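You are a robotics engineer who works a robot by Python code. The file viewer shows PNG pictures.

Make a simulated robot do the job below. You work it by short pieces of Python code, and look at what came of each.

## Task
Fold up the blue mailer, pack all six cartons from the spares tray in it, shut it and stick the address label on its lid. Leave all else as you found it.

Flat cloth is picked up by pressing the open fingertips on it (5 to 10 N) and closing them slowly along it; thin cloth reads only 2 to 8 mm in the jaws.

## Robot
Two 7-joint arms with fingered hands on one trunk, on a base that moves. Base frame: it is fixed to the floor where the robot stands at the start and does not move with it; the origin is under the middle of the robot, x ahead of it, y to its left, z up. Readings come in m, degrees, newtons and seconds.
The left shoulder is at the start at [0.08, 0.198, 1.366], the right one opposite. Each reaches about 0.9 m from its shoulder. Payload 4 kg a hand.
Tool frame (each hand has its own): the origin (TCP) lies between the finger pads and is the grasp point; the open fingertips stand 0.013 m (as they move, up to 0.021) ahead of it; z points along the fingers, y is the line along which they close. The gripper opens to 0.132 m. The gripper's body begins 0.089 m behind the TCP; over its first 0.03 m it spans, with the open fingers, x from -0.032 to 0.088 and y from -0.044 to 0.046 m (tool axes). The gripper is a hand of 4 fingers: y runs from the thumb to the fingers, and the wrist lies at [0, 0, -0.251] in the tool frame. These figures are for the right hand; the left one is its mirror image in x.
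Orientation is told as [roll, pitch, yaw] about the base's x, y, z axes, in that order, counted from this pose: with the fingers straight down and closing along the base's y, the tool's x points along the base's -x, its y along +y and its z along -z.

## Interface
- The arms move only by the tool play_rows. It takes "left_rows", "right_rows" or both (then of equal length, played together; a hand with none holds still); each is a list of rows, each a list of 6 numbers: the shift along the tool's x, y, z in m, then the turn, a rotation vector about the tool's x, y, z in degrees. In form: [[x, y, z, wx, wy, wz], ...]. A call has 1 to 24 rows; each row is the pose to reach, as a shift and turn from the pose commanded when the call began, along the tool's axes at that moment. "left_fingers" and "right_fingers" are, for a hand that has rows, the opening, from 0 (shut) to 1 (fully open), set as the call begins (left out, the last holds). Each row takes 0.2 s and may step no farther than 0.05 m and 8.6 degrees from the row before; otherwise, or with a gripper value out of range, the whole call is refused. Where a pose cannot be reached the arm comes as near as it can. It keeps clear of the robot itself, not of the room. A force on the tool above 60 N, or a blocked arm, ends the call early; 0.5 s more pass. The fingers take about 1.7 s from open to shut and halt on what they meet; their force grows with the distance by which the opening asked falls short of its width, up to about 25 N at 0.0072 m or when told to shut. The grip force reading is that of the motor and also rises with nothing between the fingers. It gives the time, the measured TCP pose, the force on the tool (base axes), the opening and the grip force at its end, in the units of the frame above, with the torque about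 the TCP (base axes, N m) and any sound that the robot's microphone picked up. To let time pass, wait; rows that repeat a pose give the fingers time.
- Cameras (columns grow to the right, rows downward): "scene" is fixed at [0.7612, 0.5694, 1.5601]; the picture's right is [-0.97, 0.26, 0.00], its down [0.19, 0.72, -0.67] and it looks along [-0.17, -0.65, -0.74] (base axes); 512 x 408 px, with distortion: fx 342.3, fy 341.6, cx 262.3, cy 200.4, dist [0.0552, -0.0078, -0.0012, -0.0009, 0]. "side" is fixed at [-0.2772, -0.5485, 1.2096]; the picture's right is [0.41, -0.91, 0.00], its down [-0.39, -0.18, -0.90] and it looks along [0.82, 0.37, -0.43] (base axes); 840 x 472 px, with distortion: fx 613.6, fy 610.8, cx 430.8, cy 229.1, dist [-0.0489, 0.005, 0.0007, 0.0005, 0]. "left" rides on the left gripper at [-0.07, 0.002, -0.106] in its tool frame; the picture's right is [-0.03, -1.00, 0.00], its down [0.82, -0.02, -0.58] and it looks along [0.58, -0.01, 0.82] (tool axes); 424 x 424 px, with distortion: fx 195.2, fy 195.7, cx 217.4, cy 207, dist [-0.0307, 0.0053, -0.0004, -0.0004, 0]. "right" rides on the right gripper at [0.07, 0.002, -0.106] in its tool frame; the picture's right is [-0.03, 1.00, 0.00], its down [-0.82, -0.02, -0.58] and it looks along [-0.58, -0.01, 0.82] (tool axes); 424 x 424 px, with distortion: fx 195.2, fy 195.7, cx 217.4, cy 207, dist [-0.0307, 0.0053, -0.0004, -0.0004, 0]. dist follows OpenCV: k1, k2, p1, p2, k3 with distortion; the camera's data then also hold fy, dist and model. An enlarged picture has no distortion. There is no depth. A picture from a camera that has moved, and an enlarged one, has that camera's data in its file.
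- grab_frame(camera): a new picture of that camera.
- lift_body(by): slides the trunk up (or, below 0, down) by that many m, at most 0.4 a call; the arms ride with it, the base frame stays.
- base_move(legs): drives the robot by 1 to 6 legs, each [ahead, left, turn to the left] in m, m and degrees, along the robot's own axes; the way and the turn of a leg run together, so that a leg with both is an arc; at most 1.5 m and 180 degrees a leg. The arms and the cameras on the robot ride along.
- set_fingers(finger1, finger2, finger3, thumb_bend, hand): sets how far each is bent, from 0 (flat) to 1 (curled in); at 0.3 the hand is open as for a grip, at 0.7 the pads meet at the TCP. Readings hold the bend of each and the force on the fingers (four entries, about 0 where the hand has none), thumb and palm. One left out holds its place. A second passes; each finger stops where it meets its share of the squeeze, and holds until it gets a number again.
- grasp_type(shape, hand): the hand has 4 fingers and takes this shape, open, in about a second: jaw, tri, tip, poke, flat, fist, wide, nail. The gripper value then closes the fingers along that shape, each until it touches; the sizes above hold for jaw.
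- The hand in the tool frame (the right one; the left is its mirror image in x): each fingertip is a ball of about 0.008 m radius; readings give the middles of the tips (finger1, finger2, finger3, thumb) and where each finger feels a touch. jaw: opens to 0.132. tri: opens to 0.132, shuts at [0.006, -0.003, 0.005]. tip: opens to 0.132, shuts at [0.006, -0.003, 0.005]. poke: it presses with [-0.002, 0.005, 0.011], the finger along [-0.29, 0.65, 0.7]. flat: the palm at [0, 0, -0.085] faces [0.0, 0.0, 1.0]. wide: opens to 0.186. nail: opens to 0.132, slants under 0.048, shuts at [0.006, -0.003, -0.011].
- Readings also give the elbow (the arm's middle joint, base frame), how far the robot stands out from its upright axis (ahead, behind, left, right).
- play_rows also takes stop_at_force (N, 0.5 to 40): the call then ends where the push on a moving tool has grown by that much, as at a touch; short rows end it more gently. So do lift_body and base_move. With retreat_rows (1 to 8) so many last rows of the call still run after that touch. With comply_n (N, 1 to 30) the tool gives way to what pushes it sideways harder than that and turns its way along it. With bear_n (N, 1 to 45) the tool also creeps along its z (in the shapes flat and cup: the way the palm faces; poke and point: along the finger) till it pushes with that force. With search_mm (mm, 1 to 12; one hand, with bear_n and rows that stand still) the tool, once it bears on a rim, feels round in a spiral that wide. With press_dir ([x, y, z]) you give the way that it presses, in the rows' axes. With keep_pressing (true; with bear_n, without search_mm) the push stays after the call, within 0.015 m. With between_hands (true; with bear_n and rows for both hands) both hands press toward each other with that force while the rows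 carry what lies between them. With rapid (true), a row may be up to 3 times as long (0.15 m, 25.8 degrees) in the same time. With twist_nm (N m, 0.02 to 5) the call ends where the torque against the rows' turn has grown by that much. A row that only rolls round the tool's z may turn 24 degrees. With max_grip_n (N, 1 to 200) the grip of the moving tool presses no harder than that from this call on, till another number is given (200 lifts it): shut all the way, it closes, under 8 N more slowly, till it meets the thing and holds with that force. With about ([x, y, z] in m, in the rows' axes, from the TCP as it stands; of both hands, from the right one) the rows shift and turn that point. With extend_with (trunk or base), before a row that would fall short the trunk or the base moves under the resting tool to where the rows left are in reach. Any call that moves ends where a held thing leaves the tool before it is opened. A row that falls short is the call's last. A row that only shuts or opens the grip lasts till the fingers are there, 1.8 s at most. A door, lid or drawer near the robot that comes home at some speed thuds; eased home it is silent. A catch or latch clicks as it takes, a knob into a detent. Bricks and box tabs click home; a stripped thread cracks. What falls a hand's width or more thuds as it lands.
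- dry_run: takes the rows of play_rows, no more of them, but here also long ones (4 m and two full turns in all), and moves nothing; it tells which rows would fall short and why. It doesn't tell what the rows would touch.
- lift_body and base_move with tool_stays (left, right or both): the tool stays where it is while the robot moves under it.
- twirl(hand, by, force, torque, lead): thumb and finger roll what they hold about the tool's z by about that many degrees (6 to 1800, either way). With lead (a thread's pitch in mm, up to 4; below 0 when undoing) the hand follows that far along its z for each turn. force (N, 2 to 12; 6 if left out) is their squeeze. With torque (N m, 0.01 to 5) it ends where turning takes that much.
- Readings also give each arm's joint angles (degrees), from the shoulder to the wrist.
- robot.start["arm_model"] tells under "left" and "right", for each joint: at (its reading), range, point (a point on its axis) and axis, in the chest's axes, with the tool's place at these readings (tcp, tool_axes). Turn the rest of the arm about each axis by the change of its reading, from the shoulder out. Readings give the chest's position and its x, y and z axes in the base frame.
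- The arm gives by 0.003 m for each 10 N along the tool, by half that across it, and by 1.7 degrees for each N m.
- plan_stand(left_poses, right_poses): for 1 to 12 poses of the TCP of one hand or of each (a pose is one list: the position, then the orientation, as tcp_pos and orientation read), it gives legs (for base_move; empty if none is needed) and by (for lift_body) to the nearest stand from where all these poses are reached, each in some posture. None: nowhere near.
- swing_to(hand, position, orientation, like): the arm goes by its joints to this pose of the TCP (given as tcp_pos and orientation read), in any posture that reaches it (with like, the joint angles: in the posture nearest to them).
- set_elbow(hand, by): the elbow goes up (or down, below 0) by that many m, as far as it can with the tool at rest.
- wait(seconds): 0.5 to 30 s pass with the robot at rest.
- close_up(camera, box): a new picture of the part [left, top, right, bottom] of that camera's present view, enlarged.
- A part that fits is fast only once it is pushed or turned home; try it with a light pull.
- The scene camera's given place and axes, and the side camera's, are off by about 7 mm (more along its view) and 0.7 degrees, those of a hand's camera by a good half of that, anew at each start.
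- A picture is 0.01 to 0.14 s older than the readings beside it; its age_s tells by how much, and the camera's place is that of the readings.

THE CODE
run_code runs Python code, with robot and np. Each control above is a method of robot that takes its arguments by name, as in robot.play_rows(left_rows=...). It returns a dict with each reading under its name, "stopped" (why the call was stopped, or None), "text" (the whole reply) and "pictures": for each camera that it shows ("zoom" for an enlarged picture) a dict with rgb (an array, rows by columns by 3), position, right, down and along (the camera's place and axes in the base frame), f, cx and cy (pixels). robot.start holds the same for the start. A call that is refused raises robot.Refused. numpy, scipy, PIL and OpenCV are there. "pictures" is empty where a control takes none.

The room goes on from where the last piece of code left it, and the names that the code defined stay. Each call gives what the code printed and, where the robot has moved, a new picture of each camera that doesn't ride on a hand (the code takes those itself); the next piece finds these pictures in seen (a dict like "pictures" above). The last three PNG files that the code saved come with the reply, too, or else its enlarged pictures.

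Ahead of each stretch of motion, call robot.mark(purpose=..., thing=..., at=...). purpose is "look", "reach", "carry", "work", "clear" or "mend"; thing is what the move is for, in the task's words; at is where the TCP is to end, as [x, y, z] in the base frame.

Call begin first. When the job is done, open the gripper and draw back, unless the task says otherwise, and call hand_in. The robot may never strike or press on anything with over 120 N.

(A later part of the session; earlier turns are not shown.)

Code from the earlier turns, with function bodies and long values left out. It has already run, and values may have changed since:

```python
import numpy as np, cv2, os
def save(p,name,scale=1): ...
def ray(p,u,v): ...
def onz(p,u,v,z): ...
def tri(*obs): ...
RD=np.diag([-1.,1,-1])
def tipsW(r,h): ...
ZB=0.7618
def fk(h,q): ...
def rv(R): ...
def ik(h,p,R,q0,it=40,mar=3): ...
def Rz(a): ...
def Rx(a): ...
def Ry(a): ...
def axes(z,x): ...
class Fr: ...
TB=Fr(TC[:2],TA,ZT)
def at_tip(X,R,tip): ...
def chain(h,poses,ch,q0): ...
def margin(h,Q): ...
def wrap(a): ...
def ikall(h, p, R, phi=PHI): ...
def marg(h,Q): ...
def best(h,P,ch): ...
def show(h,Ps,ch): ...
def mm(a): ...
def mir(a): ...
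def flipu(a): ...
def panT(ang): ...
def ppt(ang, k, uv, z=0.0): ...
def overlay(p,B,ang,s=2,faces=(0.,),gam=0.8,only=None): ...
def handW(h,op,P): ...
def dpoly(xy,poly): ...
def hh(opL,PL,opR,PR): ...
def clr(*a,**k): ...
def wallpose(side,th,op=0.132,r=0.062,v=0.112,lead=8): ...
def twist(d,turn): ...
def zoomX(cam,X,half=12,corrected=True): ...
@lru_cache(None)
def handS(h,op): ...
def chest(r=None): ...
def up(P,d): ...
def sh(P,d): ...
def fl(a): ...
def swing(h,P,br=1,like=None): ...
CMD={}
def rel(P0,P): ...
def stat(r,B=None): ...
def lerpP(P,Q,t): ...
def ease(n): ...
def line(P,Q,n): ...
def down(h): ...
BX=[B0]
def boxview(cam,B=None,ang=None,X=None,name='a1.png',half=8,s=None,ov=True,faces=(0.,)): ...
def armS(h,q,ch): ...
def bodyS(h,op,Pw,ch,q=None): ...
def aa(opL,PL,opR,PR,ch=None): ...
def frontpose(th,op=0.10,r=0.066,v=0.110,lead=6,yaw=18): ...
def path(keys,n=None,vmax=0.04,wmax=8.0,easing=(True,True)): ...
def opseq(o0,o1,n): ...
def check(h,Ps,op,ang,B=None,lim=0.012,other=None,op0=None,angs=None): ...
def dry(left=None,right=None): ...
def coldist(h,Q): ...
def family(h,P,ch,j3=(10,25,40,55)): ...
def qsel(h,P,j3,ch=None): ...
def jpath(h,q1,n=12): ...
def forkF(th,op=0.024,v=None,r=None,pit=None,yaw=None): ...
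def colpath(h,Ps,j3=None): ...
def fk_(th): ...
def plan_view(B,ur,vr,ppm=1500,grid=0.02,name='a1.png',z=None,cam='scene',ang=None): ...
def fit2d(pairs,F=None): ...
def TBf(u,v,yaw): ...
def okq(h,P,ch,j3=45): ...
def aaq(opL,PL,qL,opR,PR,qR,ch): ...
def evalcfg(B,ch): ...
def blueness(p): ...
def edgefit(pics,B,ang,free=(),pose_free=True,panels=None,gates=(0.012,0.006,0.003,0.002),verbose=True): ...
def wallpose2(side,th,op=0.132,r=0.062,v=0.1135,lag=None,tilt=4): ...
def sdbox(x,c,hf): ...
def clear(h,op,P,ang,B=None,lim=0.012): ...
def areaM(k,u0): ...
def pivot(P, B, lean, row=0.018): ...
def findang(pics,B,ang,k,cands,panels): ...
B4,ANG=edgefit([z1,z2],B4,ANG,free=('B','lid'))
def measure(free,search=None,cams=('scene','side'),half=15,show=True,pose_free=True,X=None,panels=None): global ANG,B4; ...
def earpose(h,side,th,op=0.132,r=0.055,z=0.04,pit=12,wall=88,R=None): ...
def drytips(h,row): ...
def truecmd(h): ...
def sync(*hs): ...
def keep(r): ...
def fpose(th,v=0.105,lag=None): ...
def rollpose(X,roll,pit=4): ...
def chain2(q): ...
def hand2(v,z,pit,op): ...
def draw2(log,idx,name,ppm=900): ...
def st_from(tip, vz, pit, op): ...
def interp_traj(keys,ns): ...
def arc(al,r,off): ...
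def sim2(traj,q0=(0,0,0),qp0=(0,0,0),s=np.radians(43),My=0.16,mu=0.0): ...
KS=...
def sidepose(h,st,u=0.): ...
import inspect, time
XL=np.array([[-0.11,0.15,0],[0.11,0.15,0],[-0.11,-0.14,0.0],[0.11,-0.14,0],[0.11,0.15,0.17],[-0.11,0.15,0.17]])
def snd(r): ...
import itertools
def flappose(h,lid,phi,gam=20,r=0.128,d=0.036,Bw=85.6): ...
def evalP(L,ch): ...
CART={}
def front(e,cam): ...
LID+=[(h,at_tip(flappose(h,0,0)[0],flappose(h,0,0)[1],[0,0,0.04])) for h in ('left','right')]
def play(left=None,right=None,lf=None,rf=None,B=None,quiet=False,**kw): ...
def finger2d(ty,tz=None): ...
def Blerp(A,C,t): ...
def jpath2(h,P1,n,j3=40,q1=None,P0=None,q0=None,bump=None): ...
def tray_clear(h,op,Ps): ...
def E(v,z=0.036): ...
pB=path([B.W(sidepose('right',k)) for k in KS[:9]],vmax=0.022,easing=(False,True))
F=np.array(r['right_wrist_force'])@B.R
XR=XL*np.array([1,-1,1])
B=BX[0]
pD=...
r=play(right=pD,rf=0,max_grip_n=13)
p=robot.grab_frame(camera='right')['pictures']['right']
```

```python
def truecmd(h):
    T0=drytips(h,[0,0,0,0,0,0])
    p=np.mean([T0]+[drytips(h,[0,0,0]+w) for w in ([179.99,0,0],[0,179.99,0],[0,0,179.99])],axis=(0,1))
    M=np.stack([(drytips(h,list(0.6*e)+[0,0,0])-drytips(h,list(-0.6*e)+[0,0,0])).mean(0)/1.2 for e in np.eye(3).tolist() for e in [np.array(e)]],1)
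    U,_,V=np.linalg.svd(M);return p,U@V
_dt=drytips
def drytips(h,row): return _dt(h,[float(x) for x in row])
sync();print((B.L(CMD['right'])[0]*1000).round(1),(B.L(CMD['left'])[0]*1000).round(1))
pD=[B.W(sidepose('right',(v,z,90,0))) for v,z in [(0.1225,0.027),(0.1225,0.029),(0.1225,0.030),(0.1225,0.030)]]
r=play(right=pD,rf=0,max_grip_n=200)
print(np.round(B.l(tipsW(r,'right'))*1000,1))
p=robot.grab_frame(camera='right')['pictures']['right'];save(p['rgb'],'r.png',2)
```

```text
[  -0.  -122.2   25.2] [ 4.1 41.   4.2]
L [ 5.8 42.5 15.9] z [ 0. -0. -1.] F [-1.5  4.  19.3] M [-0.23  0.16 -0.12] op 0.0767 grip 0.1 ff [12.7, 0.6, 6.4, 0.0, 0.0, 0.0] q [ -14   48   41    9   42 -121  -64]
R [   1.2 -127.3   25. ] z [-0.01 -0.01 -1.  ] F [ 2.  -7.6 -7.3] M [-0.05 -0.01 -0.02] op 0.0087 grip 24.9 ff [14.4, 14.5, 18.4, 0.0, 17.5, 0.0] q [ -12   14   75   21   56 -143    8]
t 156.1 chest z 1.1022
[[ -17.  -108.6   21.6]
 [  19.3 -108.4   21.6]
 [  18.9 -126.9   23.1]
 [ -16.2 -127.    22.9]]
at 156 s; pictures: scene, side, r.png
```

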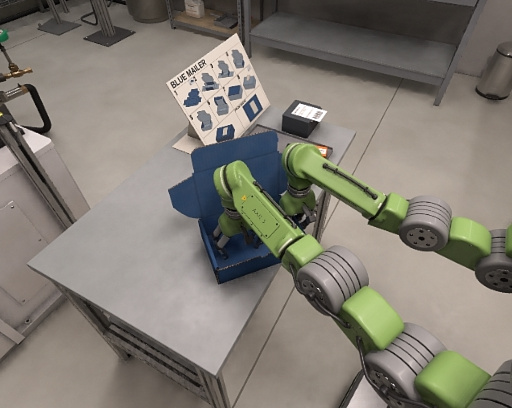

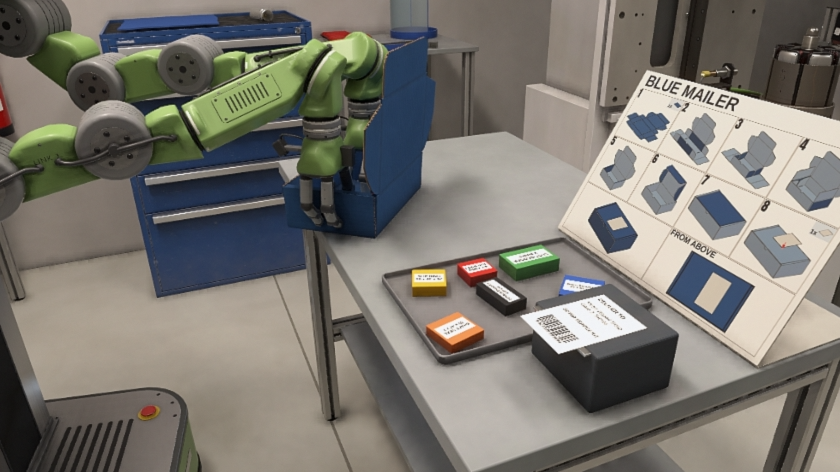

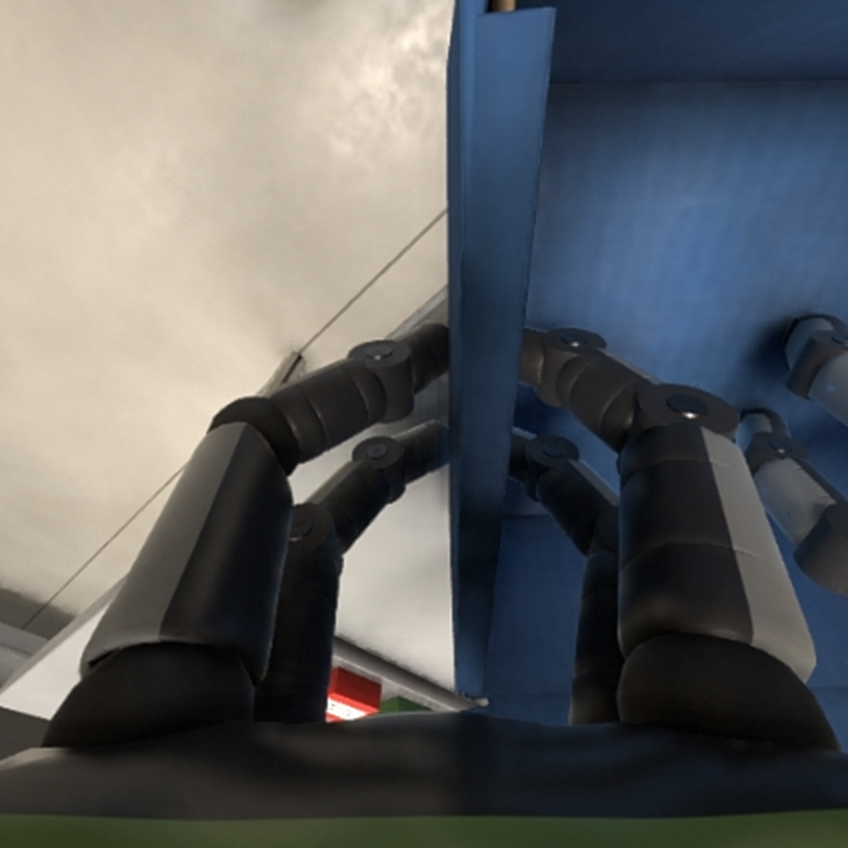

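```python
ANG.update(oR=91,sR=80,iR=100)
zs=measure(('B','F','oR'),X=np.vstack([XR,[[0.1,-0.18,0.3],[0.1,0.18,0.3]]]));B=BX[0]
print(np.round(B.l(tipsW(r,'right'))*1000,1),(B.L(CMD['right'])[0]*1000).round(1))
z=robot.close_up(camera='left',box=[0,120,110,330])['pictures']['zoom'];save(z['rgb'],'l.png',1.5)
```

```text
shift [0.3 5.8] yaw -0.09 {'B': (np.float64(86.0), np.float64(0.1)), 'F': (np.float64(86.2), np.float64(0.2)), 'oR': (np.float64(104.8), np.float64(0.5))} | n {'F': 21, 'eBL': 0, 'eBR': 0, 'eFL': 1, 'eFR': 0, 'iL': 3, 'iR': 2, 'lid': 2, 'dL': 40, 'dR': 23, 'tuck': 66} med 0.41
[[ -17.1 -114.4   21.6]
 [  19.2 -114.1   21.6]
 [  18.8 -132.7   23.1]
 [ -16.3 -132.9   22.9]] [  -0.2 -128.1   30.2]
at 156 s; pictures: a1.png, a2.png, l.png
```

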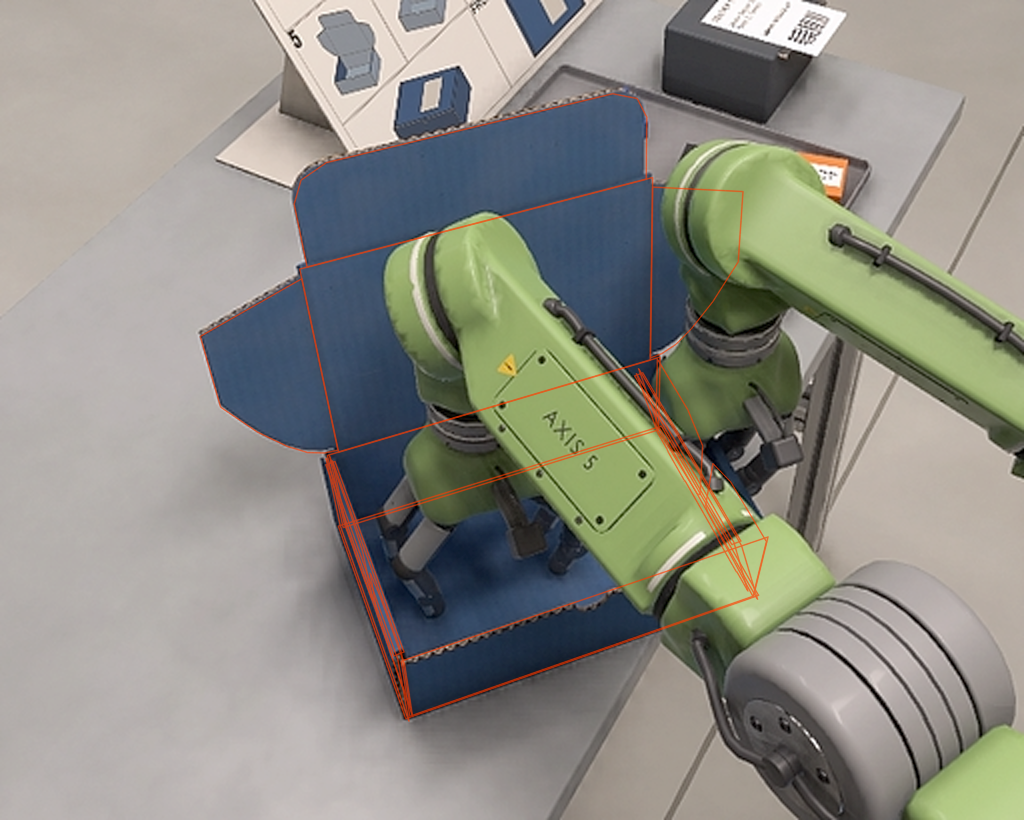

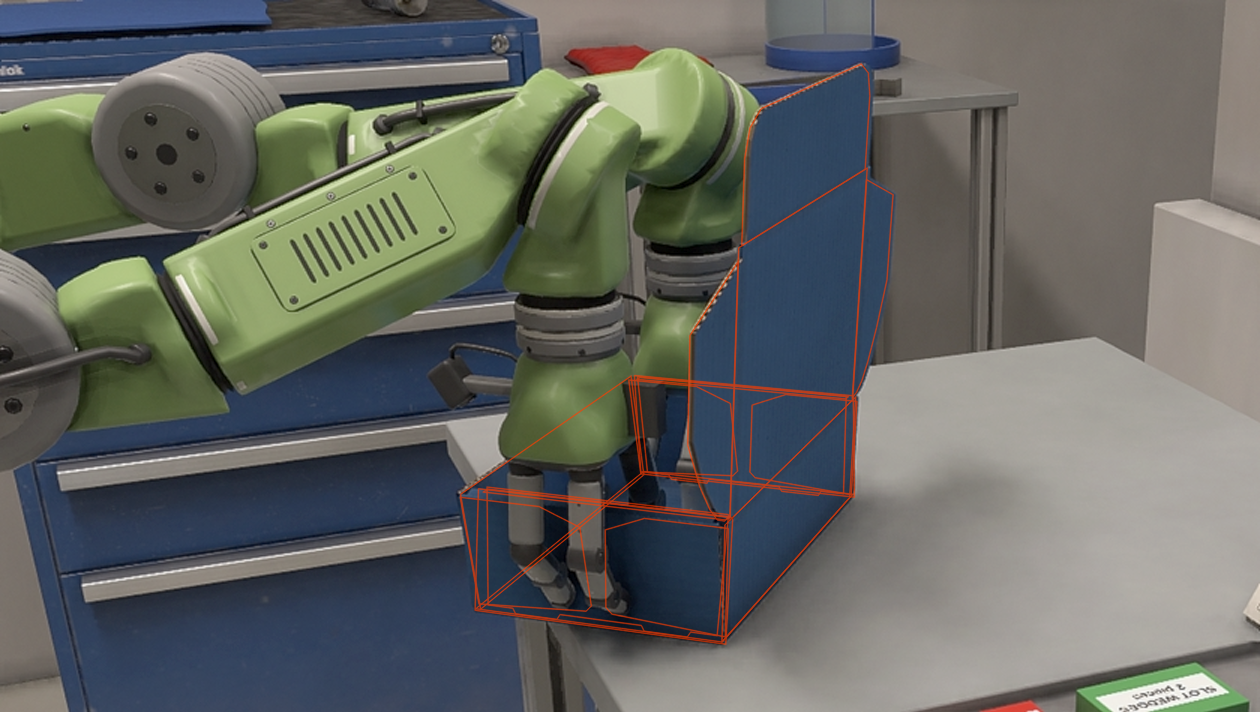

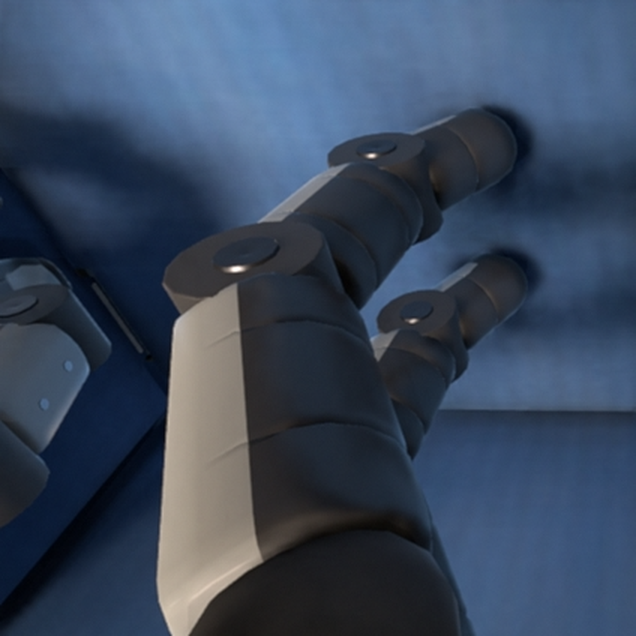

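```python
ANG['oR']=90
pE=[B.W(sidepose('right',(v,z,90,0))) for v,z in [(0.130,0.027),(0.131,0.024),(0.1315,0.021),(0.1315,0.019)]]
r=play(right=pE,max_grip_n=12)
print(np.round(B.l(tipsW(r,'right'))*1000,1))
z=robot.close_up(camera='left',box=[0,120,110,330])['pictures']['zoom'];save(z['rgb'],'l.png',1.5)
p=robot.grab_frame(camera='right')['pictures']['right'];save(p['rgb'],'r.png',2)
```

```text
L [ 5.1 37.1 15.8] z [ 0.01 -0.   -1.  ] F [ 1.9  5.1 18.1] M [-0.3  -0.01  0.04] op 0.0755 grip 0.0 ff [9.7, 3.0, 5.6, 0.0, 0.0, 0.0] q [ -14   48   41   10   42 -121  -64]
R [   0.2 -133.    24.6] z [ 0.01 -0.   -1.  ] F [ 0.1 -5.5  8.3] M [ 0.05  0.02 -0.02] op 0.0095 grip 12.6 ff [5.6, 6.2, 9.2, 0.1, 8.2, 0.1] q [ -12   13   75   23   55 -142    6]
t 157.4 chest z 1.1019
[[ -18.6 -113.    21.8]
 [  17.9 -112.3   21.6]
 [  17.9 -132.5   22.9]
 [ -17.2 -132.8   22.3]]
at 157 s; pictures: scene, side, l.png, r.png
```

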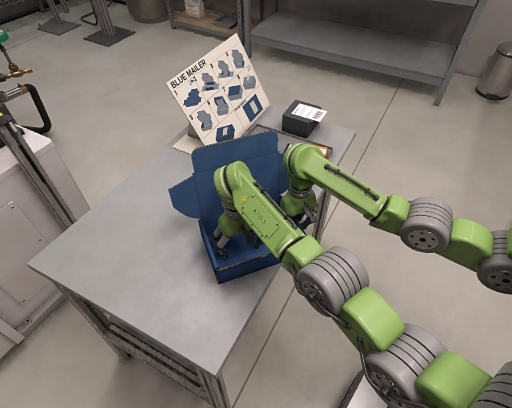

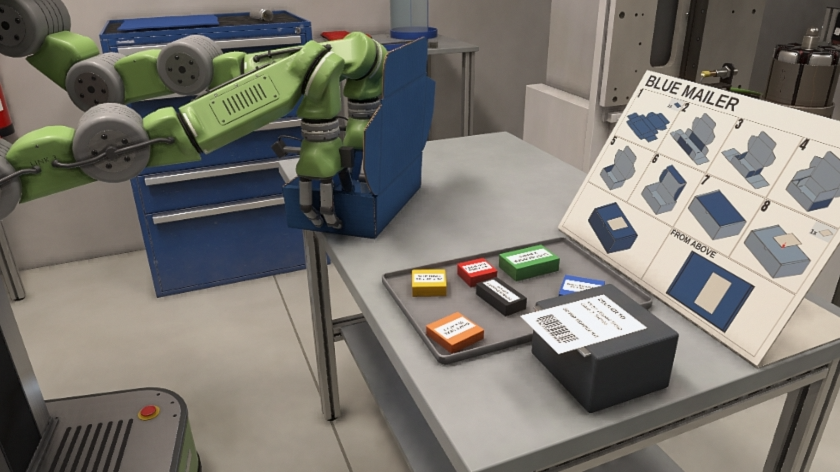

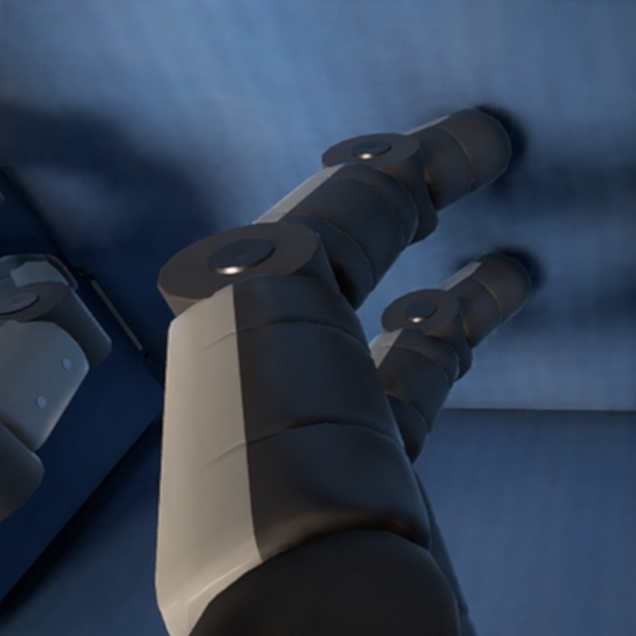

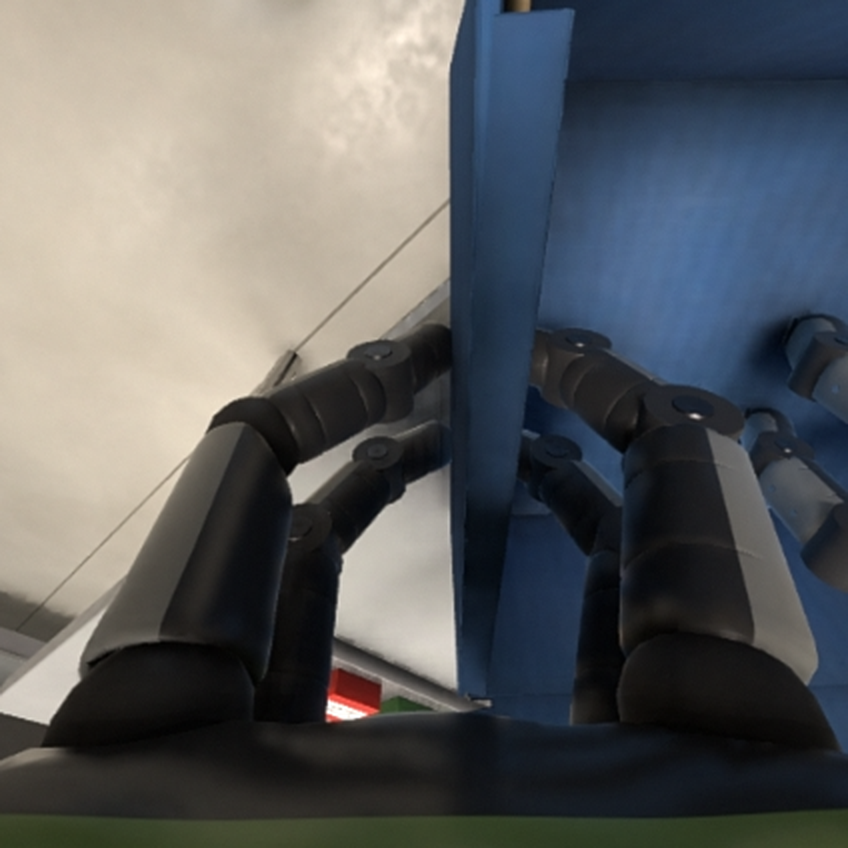

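```python
z=robot.close_up(camera='left',box=[0,155,60,225])['pictures']['zoom'];a=cv2.resize((255*(z['rgb']/255.)**0.6).astype(np.uint8),None,fx=1.7,fy=1.7,interpolation=cv2.INTER_CUBIC)
z=robot.close_up(camera='left',box=[325,80,385,150])['pictures']['zoom'];b=cv2.resize((255*(z['rgb']/255.)**0.6).astype(np.uint8),None,fx=1.7,fy=1.7,interpolation=cv2.INTER_CUBIC)
save(np.hstack([a,b[:a.shape[0]]]),'l.png')
z=robot.close_up(camera='right',box=[220,0,295,50])['pictures']['zoom'];save(z['rgb'],'r.png',1.7)
z2=zoomX('side',B.w(np.array([[0.06,-0.135,0.06],[0.1,-0.11,0.085],[-0.09,-0.12,0.085]])),5);save(z2['rgb'],'a2.png',1.5)
print(r['right_touch'],r['right_fingertips'])
```

```text
[[0.0175, 0.0151, 0.0033], [-0.018, 0.0143, 0.0035], [-0.0175, 0.005, 0.002], [0.0179, 0.005, 0.0015]] [[0.0188, 0.0201, 0.0027], [-0.0177, 0.0206, 0.0031], [-0.0177, 0.0004, 0.0018], [0.0174, 0.0003, 0.0022]]
at 157 s; pictures: l.png, r.png, a2.png
```

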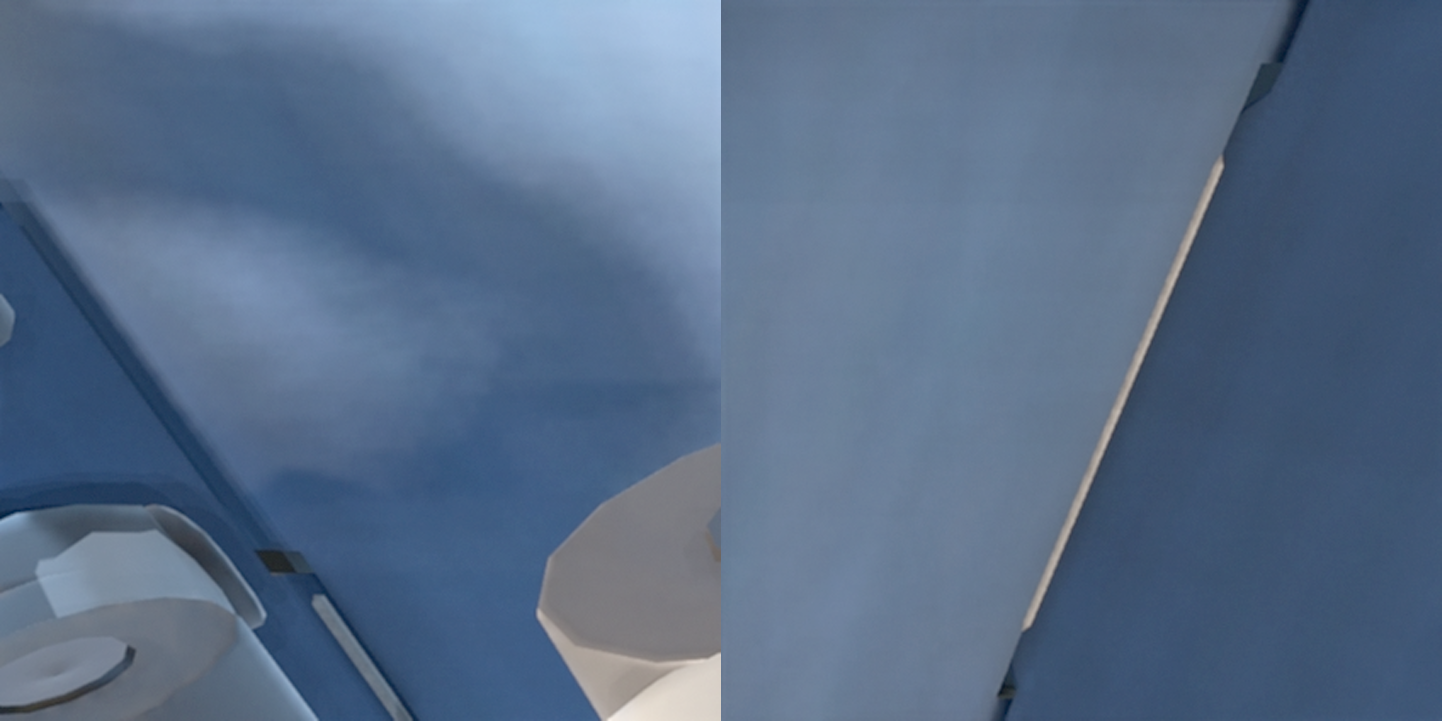

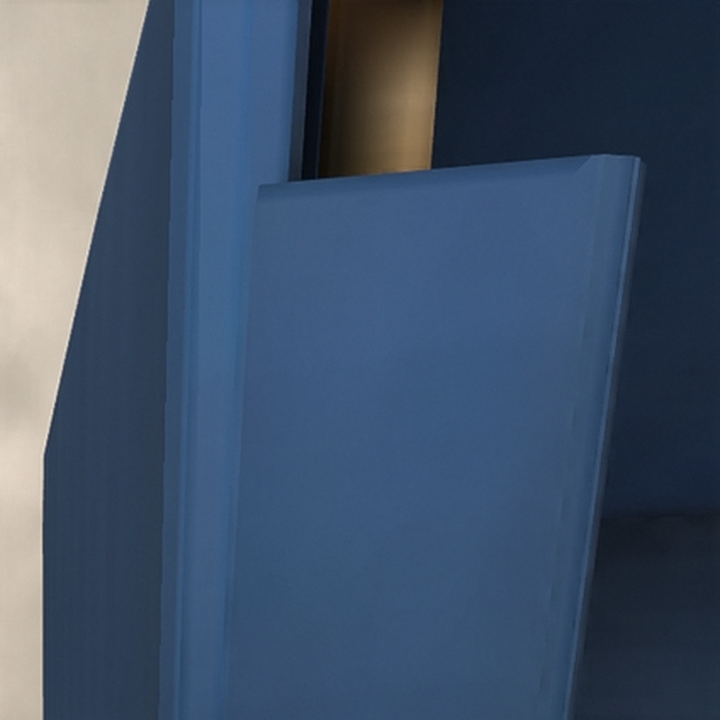

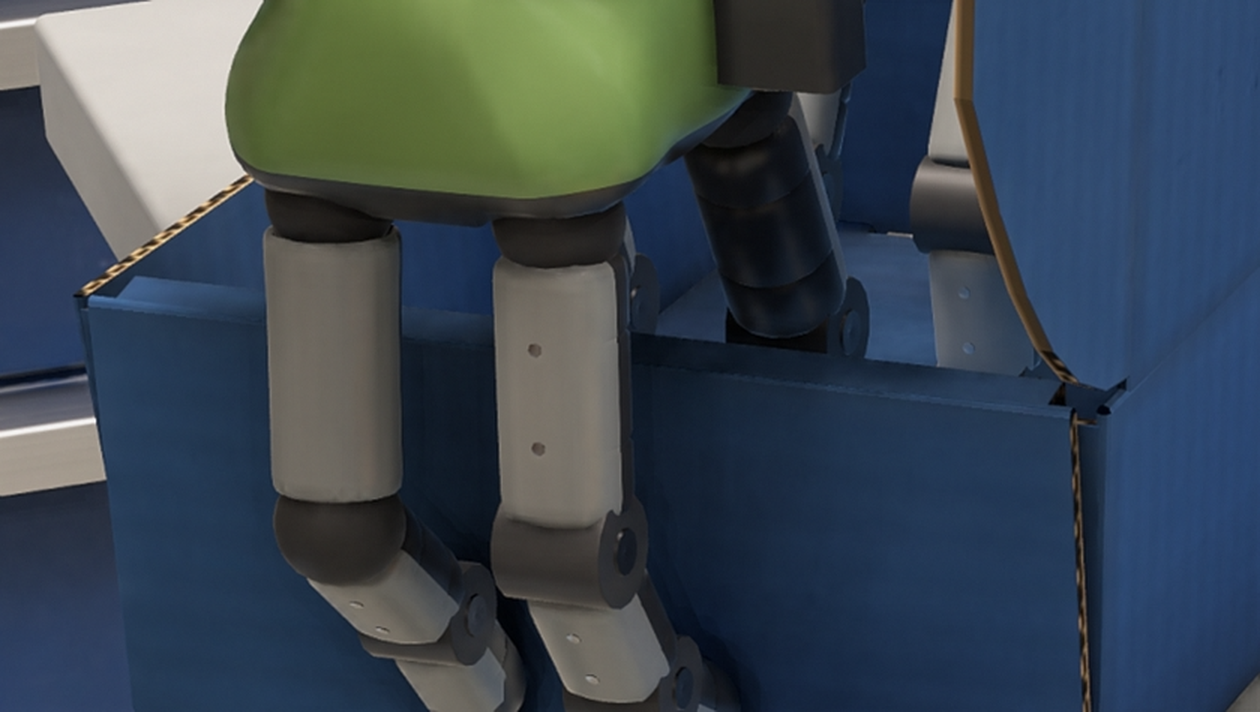

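```python
pE=[B.W(sidepose('right',(v,z,90,0))) for v,z in [(0.132,0.017),(0.1325,0.0155),(0.1325,0.0145)]]
r=play(right=pE,max_grip_n=7.5)
print(np.round(B.l(tipsW(r,'right'))*1000,1))
z=robot.close_up(camera='left',box=[0,185,60,255])['pictures']['zoom'];save((255*(z['rgb']/255.)**0.6).astype(np.uint8),'l.png',1.7)
z=robot.close_up(camera='right',box=[220,0,295,50])['pictures']['zoom'];save(z['rgb'],'r.png',1.7)
```

```text
| heard: click, click
L [ 5.1 37.2 15.5] z [ 0.01 -0.   -1.  ] F [ 0.1  5.8 17.2] M [-0.25  0.12 -0.03] op 0.0751 grip 0.1 ff [10.7, 1.6, 5.3, 0.0, 0.0, 0.1] q [ -14   48   41   10   42 -121  -64]
R [  -0.  -133.2   17.7] z [ 0.01  0.   -1.  ] F [-0.9 -5.5  9.3] M [0.02 0.01 0.01] op 0.0111 grip 7.9 ff [1.7, 2.2, 5.1, 0.1, 3.8, 0.1] q [ -12   12   74   23   54 -141    6]
t 158.5 chest z 1.1017
[[ -18.2 -111.9   14.4]
 [  18.1 -112.1   14.7]
 [  18.2 -133.7   16.1]
 [ -17.8 -134.    15.5]]
at 159 s; pictures: scene, side, l.png, r.png
```

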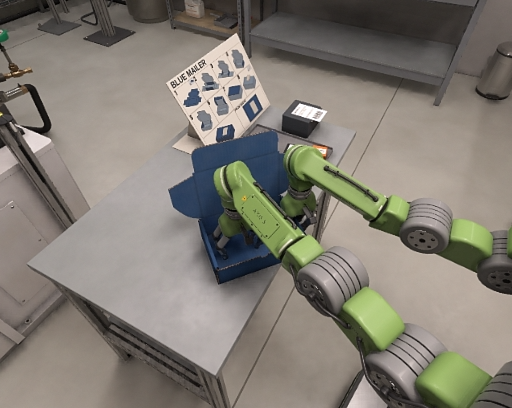

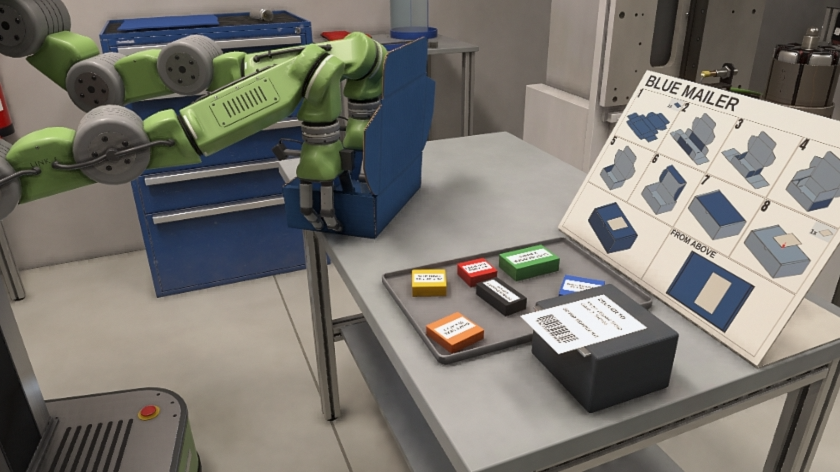

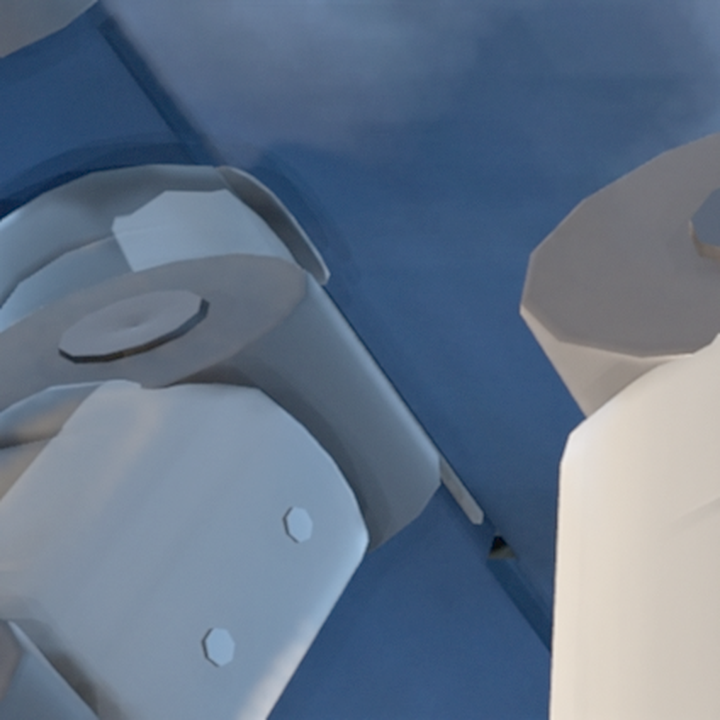

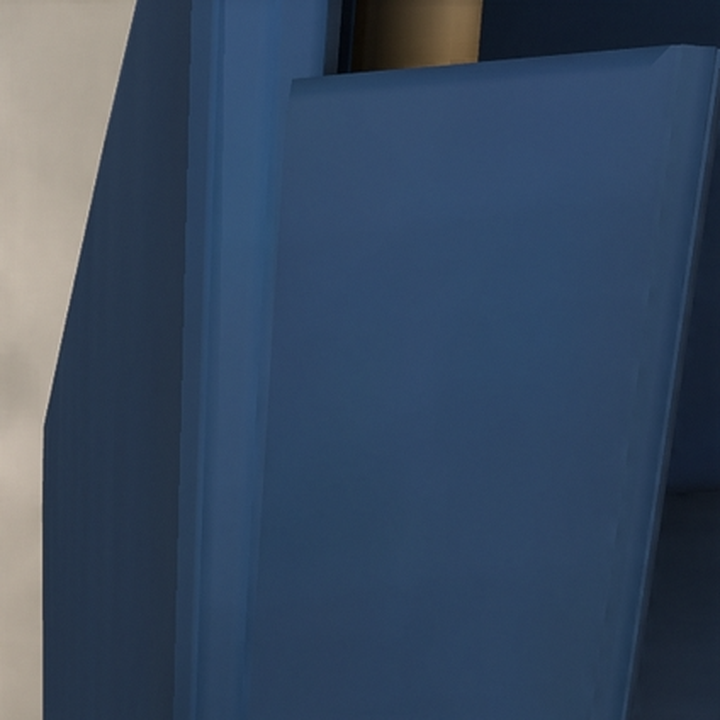

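```python
ANG.update(oR=90,sR=86,iR=94,eBR=90,eFR=90)
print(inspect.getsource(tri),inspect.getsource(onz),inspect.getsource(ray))
zA=zoomX('side',TB.w(np.array([[0.03,-0.6,0],[0.2,-0.6,0.03],[0.03,-0.86,0],[0.2,-0.86,0.02]])),4);save(zA['rgb'],'a1.png',1.6)
zB=zoomX('scene',TB.w(np.array([[0.03,-0.74,0],[0.03,-0.86,0],[0.2,-0.86,0.03],[0.27,-0.99,0.08],[0.1,-0.97,0.08]])),4);save(zB['rgb'],'a2.png',2.4)
zC=zoomX('side',TB.w(np.array([[0.36,-0.55,0],[0.55,-0.55,0.3],[0.36,-0.99,0],[0.1,-0.99,0.0]])),4);save(zC['rgb'],'a3.png',1.5)
```

```text
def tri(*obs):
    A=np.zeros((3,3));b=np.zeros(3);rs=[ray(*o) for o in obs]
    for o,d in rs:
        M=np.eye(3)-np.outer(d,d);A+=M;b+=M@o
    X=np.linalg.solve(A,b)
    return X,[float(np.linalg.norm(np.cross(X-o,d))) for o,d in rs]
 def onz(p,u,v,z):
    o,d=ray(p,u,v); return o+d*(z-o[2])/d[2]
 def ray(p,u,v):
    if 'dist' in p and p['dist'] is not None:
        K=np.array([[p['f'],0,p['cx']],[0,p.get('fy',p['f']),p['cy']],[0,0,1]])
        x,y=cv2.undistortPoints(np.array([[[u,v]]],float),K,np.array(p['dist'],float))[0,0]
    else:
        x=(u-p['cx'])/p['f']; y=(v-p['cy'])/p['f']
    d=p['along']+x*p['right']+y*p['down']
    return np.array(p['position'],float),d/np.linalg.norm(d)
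at 159 s; pictures: a1.png, a2.png, a3.png
```

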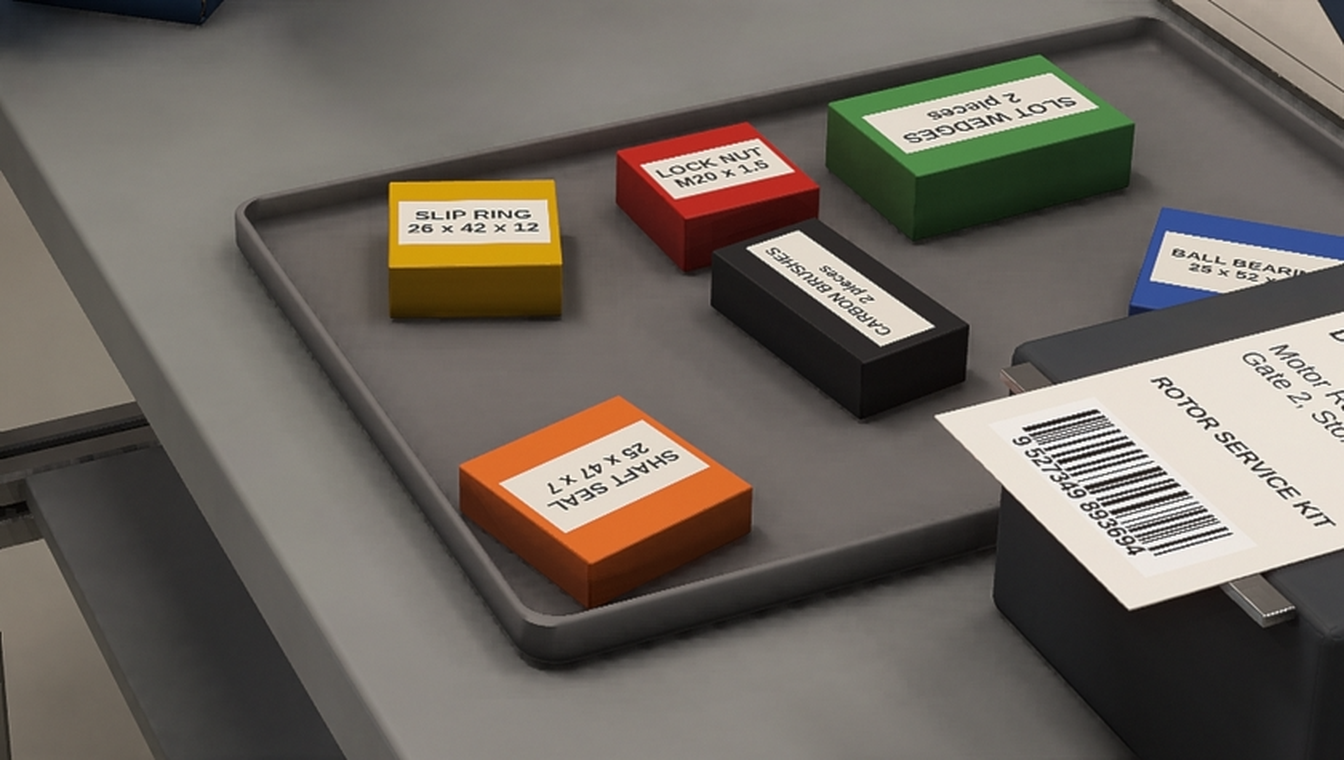

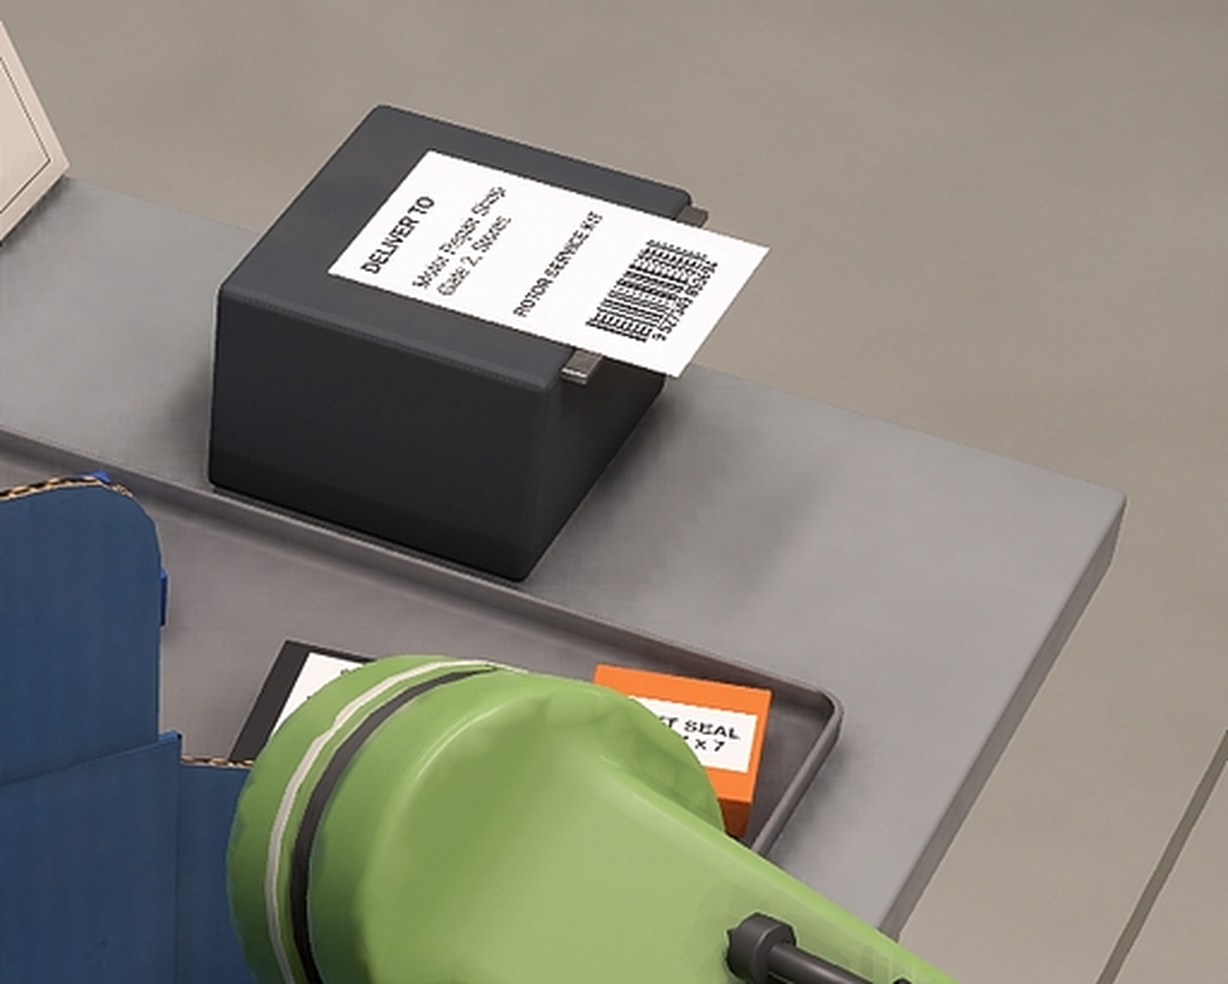

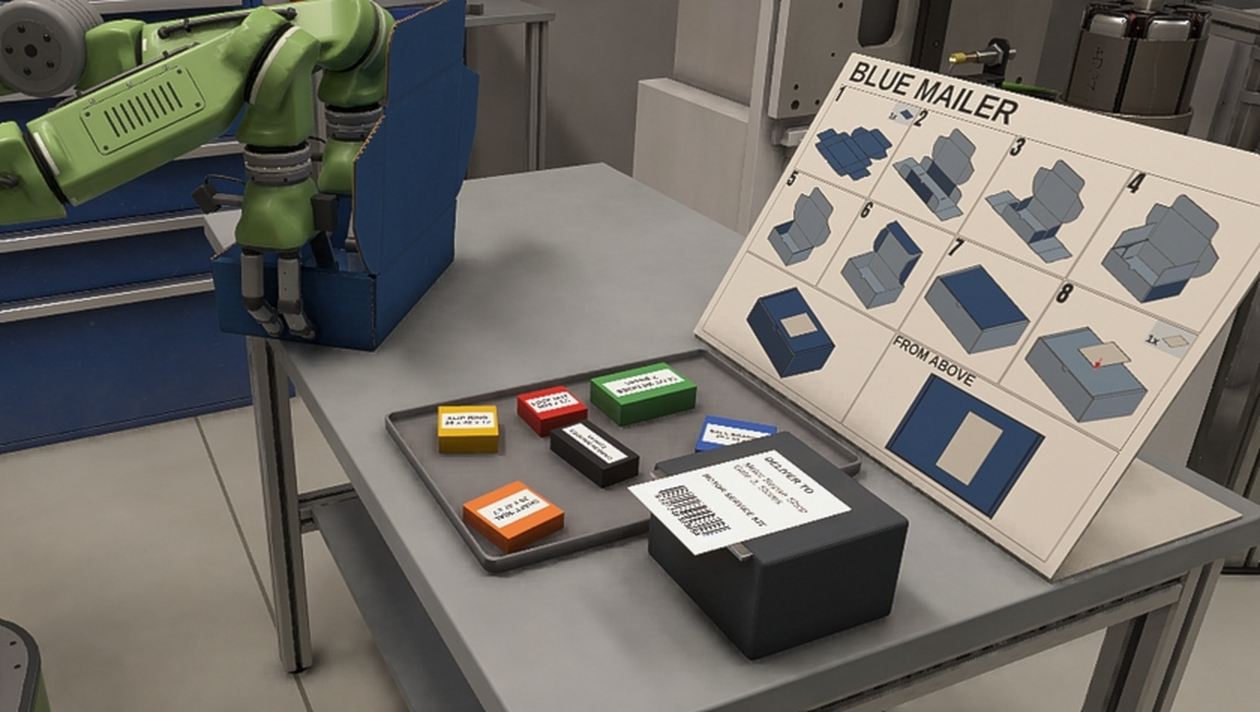

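```python
def px(z,s,x,y): return (z,(x+.5)/s-.5,(y+.5)/s-.5)
ZT=0.7588
def onT(o,z): return TB.l(onz(*o,ZT+z))
def onplane(o,axis,val):
    p,d=ray(*o);p=TB.l(p);d=d@TB.R;return p+d*(val-p[axis])/d[axis]
for z in (0.010,0.012,0.014):
    print(z,'right rim',onT(px(zA,1.6,800,566),z).round(4),onT(px(zB,2.4,650,628),z).round(4),'front',onT(px(zA,1.6,400,440),z).round(4),onT(px(zB,2.4,800,780),z).round(4),'left',onT(px(zA,1.6,700,112),z).round(4))
for n_,t_,b_,z in [('green',(916,177),(916,240),0.026),('orange',(589,564),(589,606),0.018),('yellow',(390,267),(391,318),0.0215),('black',(862,362),(862,418),0.022),('red',(685,219),(685,271),0.0225)]:
    T=onT(px(zA,1.6,*t_),z);Bt=onplane(px(zA,1.6,*b_),1,T[1]);print(n_,T.round(4),Bt.round(4))
for q in [(222,290),(385,107),(690,192),(548,388),(586,380),(708,212),(564,372)]: print('printer',onT(px(zB,2.4,*q),0.075).round(4))
a=onT(px(zC,1.5,695,333),0.002);b=onT(px(zC,1.5,1050,580),0.002);print('card',a.round(3),b.round(3),onplane(px(zC,1.5,853,53),1,a[1]).round(3))
```

```text
0.01 right rim [ 0.1093 -0.8384  0.01  ] [ 0.1046 -0.8484  0.01  ] front [ 0.041  -0.7501  0.01  ] [ 0.0396 -0.8031  0.01  ] left [ 0.1928 -0.6194  0.01  ]
0.012 right rim [ 0.108  -0.8408  0.012 ] [ 0.1039 -0.8459  0.012 ] front [ 0.0399 -0.7529  0.012 ] [ 0.0391 -0.8007  0.012 ] left [ 0.191  -0.6228  0.012 ]
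0.014 right rim [ 0.1066 -0.8432  0.014 ] [ 0.1032 -0.8434  0.014 ] front [ 0.0388 -0.7557  0.014 ] [ 0.0385 -0.7983  0.014 ] left [ 0.1892 -0.6262  0.014 ]
green [ 0.2174 -0.7067  0.026 ] [ 0.2187 -0.7067  0.0049]
orange [ 0.0584 -0.8275  0.018 ] [ 0.0585 -0.8275  0.0058]
yellow [ 0.0635 -0.6866  0.0215] [ 0.0635 -0.6866  0.0052]
black [ 0.1581 -0.781   0.022 ] [ 0.159  -0.781   0.0045]
red [ 0.1488 -0.6966  0.0225] [ 0.1493 -0.6966  0.0054]
printer [ 0.2568 -0.8588  0.075 ]
printer [ 0.2552 -0.976   0.075 ]
printer [ 0.1511 -0.9766  0.075 ]
printer [ 0.1498 -0.859   0.075 ]
printer [ 0.1414 -0.8681  0.075 ]
printer [ 0.142  -0.9688  0.075 ]
printer [ 0.1487 -0.8687  0.075 ]
card [ 0.383 -0.571  0.002] [ 0.38  -0.993  0.002] [ 0.532 -0.571  0.265]
at 159 s; pictures: none, as the robot has not moved
```

```python
YAW={'green':1.7,'black':100.,'blue':46.8,'red':1.3,'orange':14.5,'yellow':68.2}
WID={'green':0.049,'black':0.036,'blue':0.055,'red':0.044,'orange':0.052,'yellow':0.047}
HGT={'green':0.021,'black':0.0175,'blue':0.018,'red':0.0175,'orange':0.013,'yellow':0.0165}
def pickP(c,z=0.021): return TB.W((np.r_[CART[c][0][:2],z],Rz(YAW[c])@RD))
res=[];t0=time.time()
PK=[('right',pickP(c,z)) for c in YAW for z in (0.021,0.09)]
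for cu,cv in [(0.2,-0.39),(0.23,-0.39),(0.26,-0.39),(0.26,-0.42)]:
    B3=TBf(cu,cv,0);B3.O[2]=ZB
    G={'pack':PK+[('right',B3.W((np.array([0,v,z]),Rz(90)@RD))) for v,z in ((0.06,0.11),(0.06,0.015),(-0.07,0.11),(-0.15,0.11))],
       'lid':[(h,B3.W(P)) for h,P in LID],
       'label':[('right',TB.W((np.array([u,-0.919,z]),front(0,1)))) for u,z in ((0.08,0.076),(0.13,0.076),(0.1,0.13))]+[('right',B3.W((np.array([-0.04,0,z]),front(15,1)))) for z in (0.1,0.14)]}
    for ru,rv_,hd in itertools.product([-0.27,-0.30,-0.33],[-0.38,-0.42,-0.46,-0.5],[-10,0,10]):
      for zc in (1.2,1.25,1.3,1.35):
        out={}
        for k,L in G.items():
            cc=TB.w([ru,rv_,0]);cc[2]=zc;o=evalP(L,(cc,TB.ang+hd));out[k]=round(min(o[:,0].min(),(o[:,1].min()-90)/1.5))
        res.append((min(out.values()),cu,cv,ru,rv_,hd,zc,out))
res.sort(key=lambda r:-r[0]);print(time.time()-t0)
for r_ in res[:16]: print(*r_)
```

```text
7.068907022476196
10 0.2 -0.39 -0.33 -0.42 0 1.3 {'pack': 10, 'lid': 13, 'label': 25}
10 0.23 -0.39 -0.33 -0.38 -10 1.25 {'pack': 14, 'lid': 10, 'label': 21}
10 0.23 -0.39 -0.33 -0.42 0 1.3 {'pack': 10, 'lid': 11, 'label': 25}
10 0.26 -0.42 -0.33 -0.42 0 1.3 {'pack': 10, 'lid': 18, 'label': 25}
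8 0.26 -0.39 -0.3 -0.38 -10 1.25 {'pack': 8, 'lid': 10, 'label': 21}
8 0.26 -0.39 -0.33 -0.42 0 1.3 {'pack': 8, 'lid': 9, 'label': 25}
8 0.26 -0.42 -0.3 -0.38 -10 1.25 {'pack': 8, 'lid': 13, 'label': 21}
7 0.2 -0.39 -0.33 -0.38 -10 1.25 {'pack': 14, 'lid': 7, 'label': 21}
7 0.23 -0.39 -0.3 -0.38 -10 1.25 {'pack': 8, 'lid': 7, 'label': 21}
7 0.26 -0.42 -0.3 -0.42 -10 1.25 {'pack': 8, 'lid': 7, 'label': 15}
7 0.26 -0.42 -0.3 -0.42 -10 1.3 {'pack': 13, 'lid': 7, 'label': 15}
6 0.23 -0.39 -0.3 -0.38 -10 1.3 {'pack': 6, 'lid': 7, 'label': 26}
6 0.26 -0.39 -0.3 -0.38 -10 1.3 {'pack': 6, 'lid': 9, 'label': 26}
6 0.26 -0.42 -0.3 -0.38 -10 1.3 {'pack': 6, 'lid': 14, 'label': 26}
5 0.2 -0.39 -0.27 -0.38 -10 1.3 {'pack': 5, 'lid': 9, 'label': 27}
5 0.2 -0.39 -0.3 -0.38 -10 1.3 {'pack': 6, 'lid': 5, 'label': 26}
at 159 s; pictures: none, as the robot has not moved
```

```python
from scipy.optimize import minimize
def sc3(x,show=False):
    cu,cv,psi,ru,rv_,hd,z1,z2=x
    B3=TBf(cu,cv,psi);B3.O[2]=ZB
    G={'pack':(z1,PK+[('right',B3.W((np.array([0,v,z]),Rz(90)@RD))) for v,z in ((0.06,0.11),(0.06,0.015),(-0.07,0.11),(-0.15,0.11))]),'lid':(z2,[(h,B3.W(P)) for h,P in LID])}
    s=[]
    for k,(zc,L) in G.items():
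        cc=TB.w([ru,rv_,0]);cc[2]=zc;o=evalP(L,(cc,TB.ang+hd));s+=list(o[:,0])+list((o[:,1]-90)/1.5)
        if show: print(k,o[:,0].astype(int),o[:,1].astype(int))
    s=np.array(s);return np.log(np.exp(-s/1.5).sum())*1.5+abs(z1-z2)*30+max(0,-0.415-cv)*300+max(0,cu-0.27)*300
rng=np.random.default_rng(0);x=np.array([0.25,-0.41,0,-0.32,-0.42,-3,1.29,1.29]);f=sc3(x);sd=np.array([.01,.01,3,.01,.015,3,.015,.015])
for i in range(1500):
    y=x+sd*rng.normal(size=8)*(rng.random(8)<0.5)*(1 if i<900 else .4);g=sc3(y)
    if g<f: x,f=y,g
print(x.round(3),f);sc3(x,True)
```

```text
[ 0.214 -0.411  3.677 -0.356 -0.433  0.387  1.271  1.279] -16.30700721748129
pack [35 33 18 21 24 32 41 27 35 21 33 21 33 31 32 31] [222 220 165 170 275 260 162 170 122 130 126 118 221 232 201 200]
lid [23 33 44 31 25 33 48 31 24 23 18 23] [280 206 121 122 302 211 129 119 162 150 288 308]
at 159 s; pictures: none, as the robot has not moved
```

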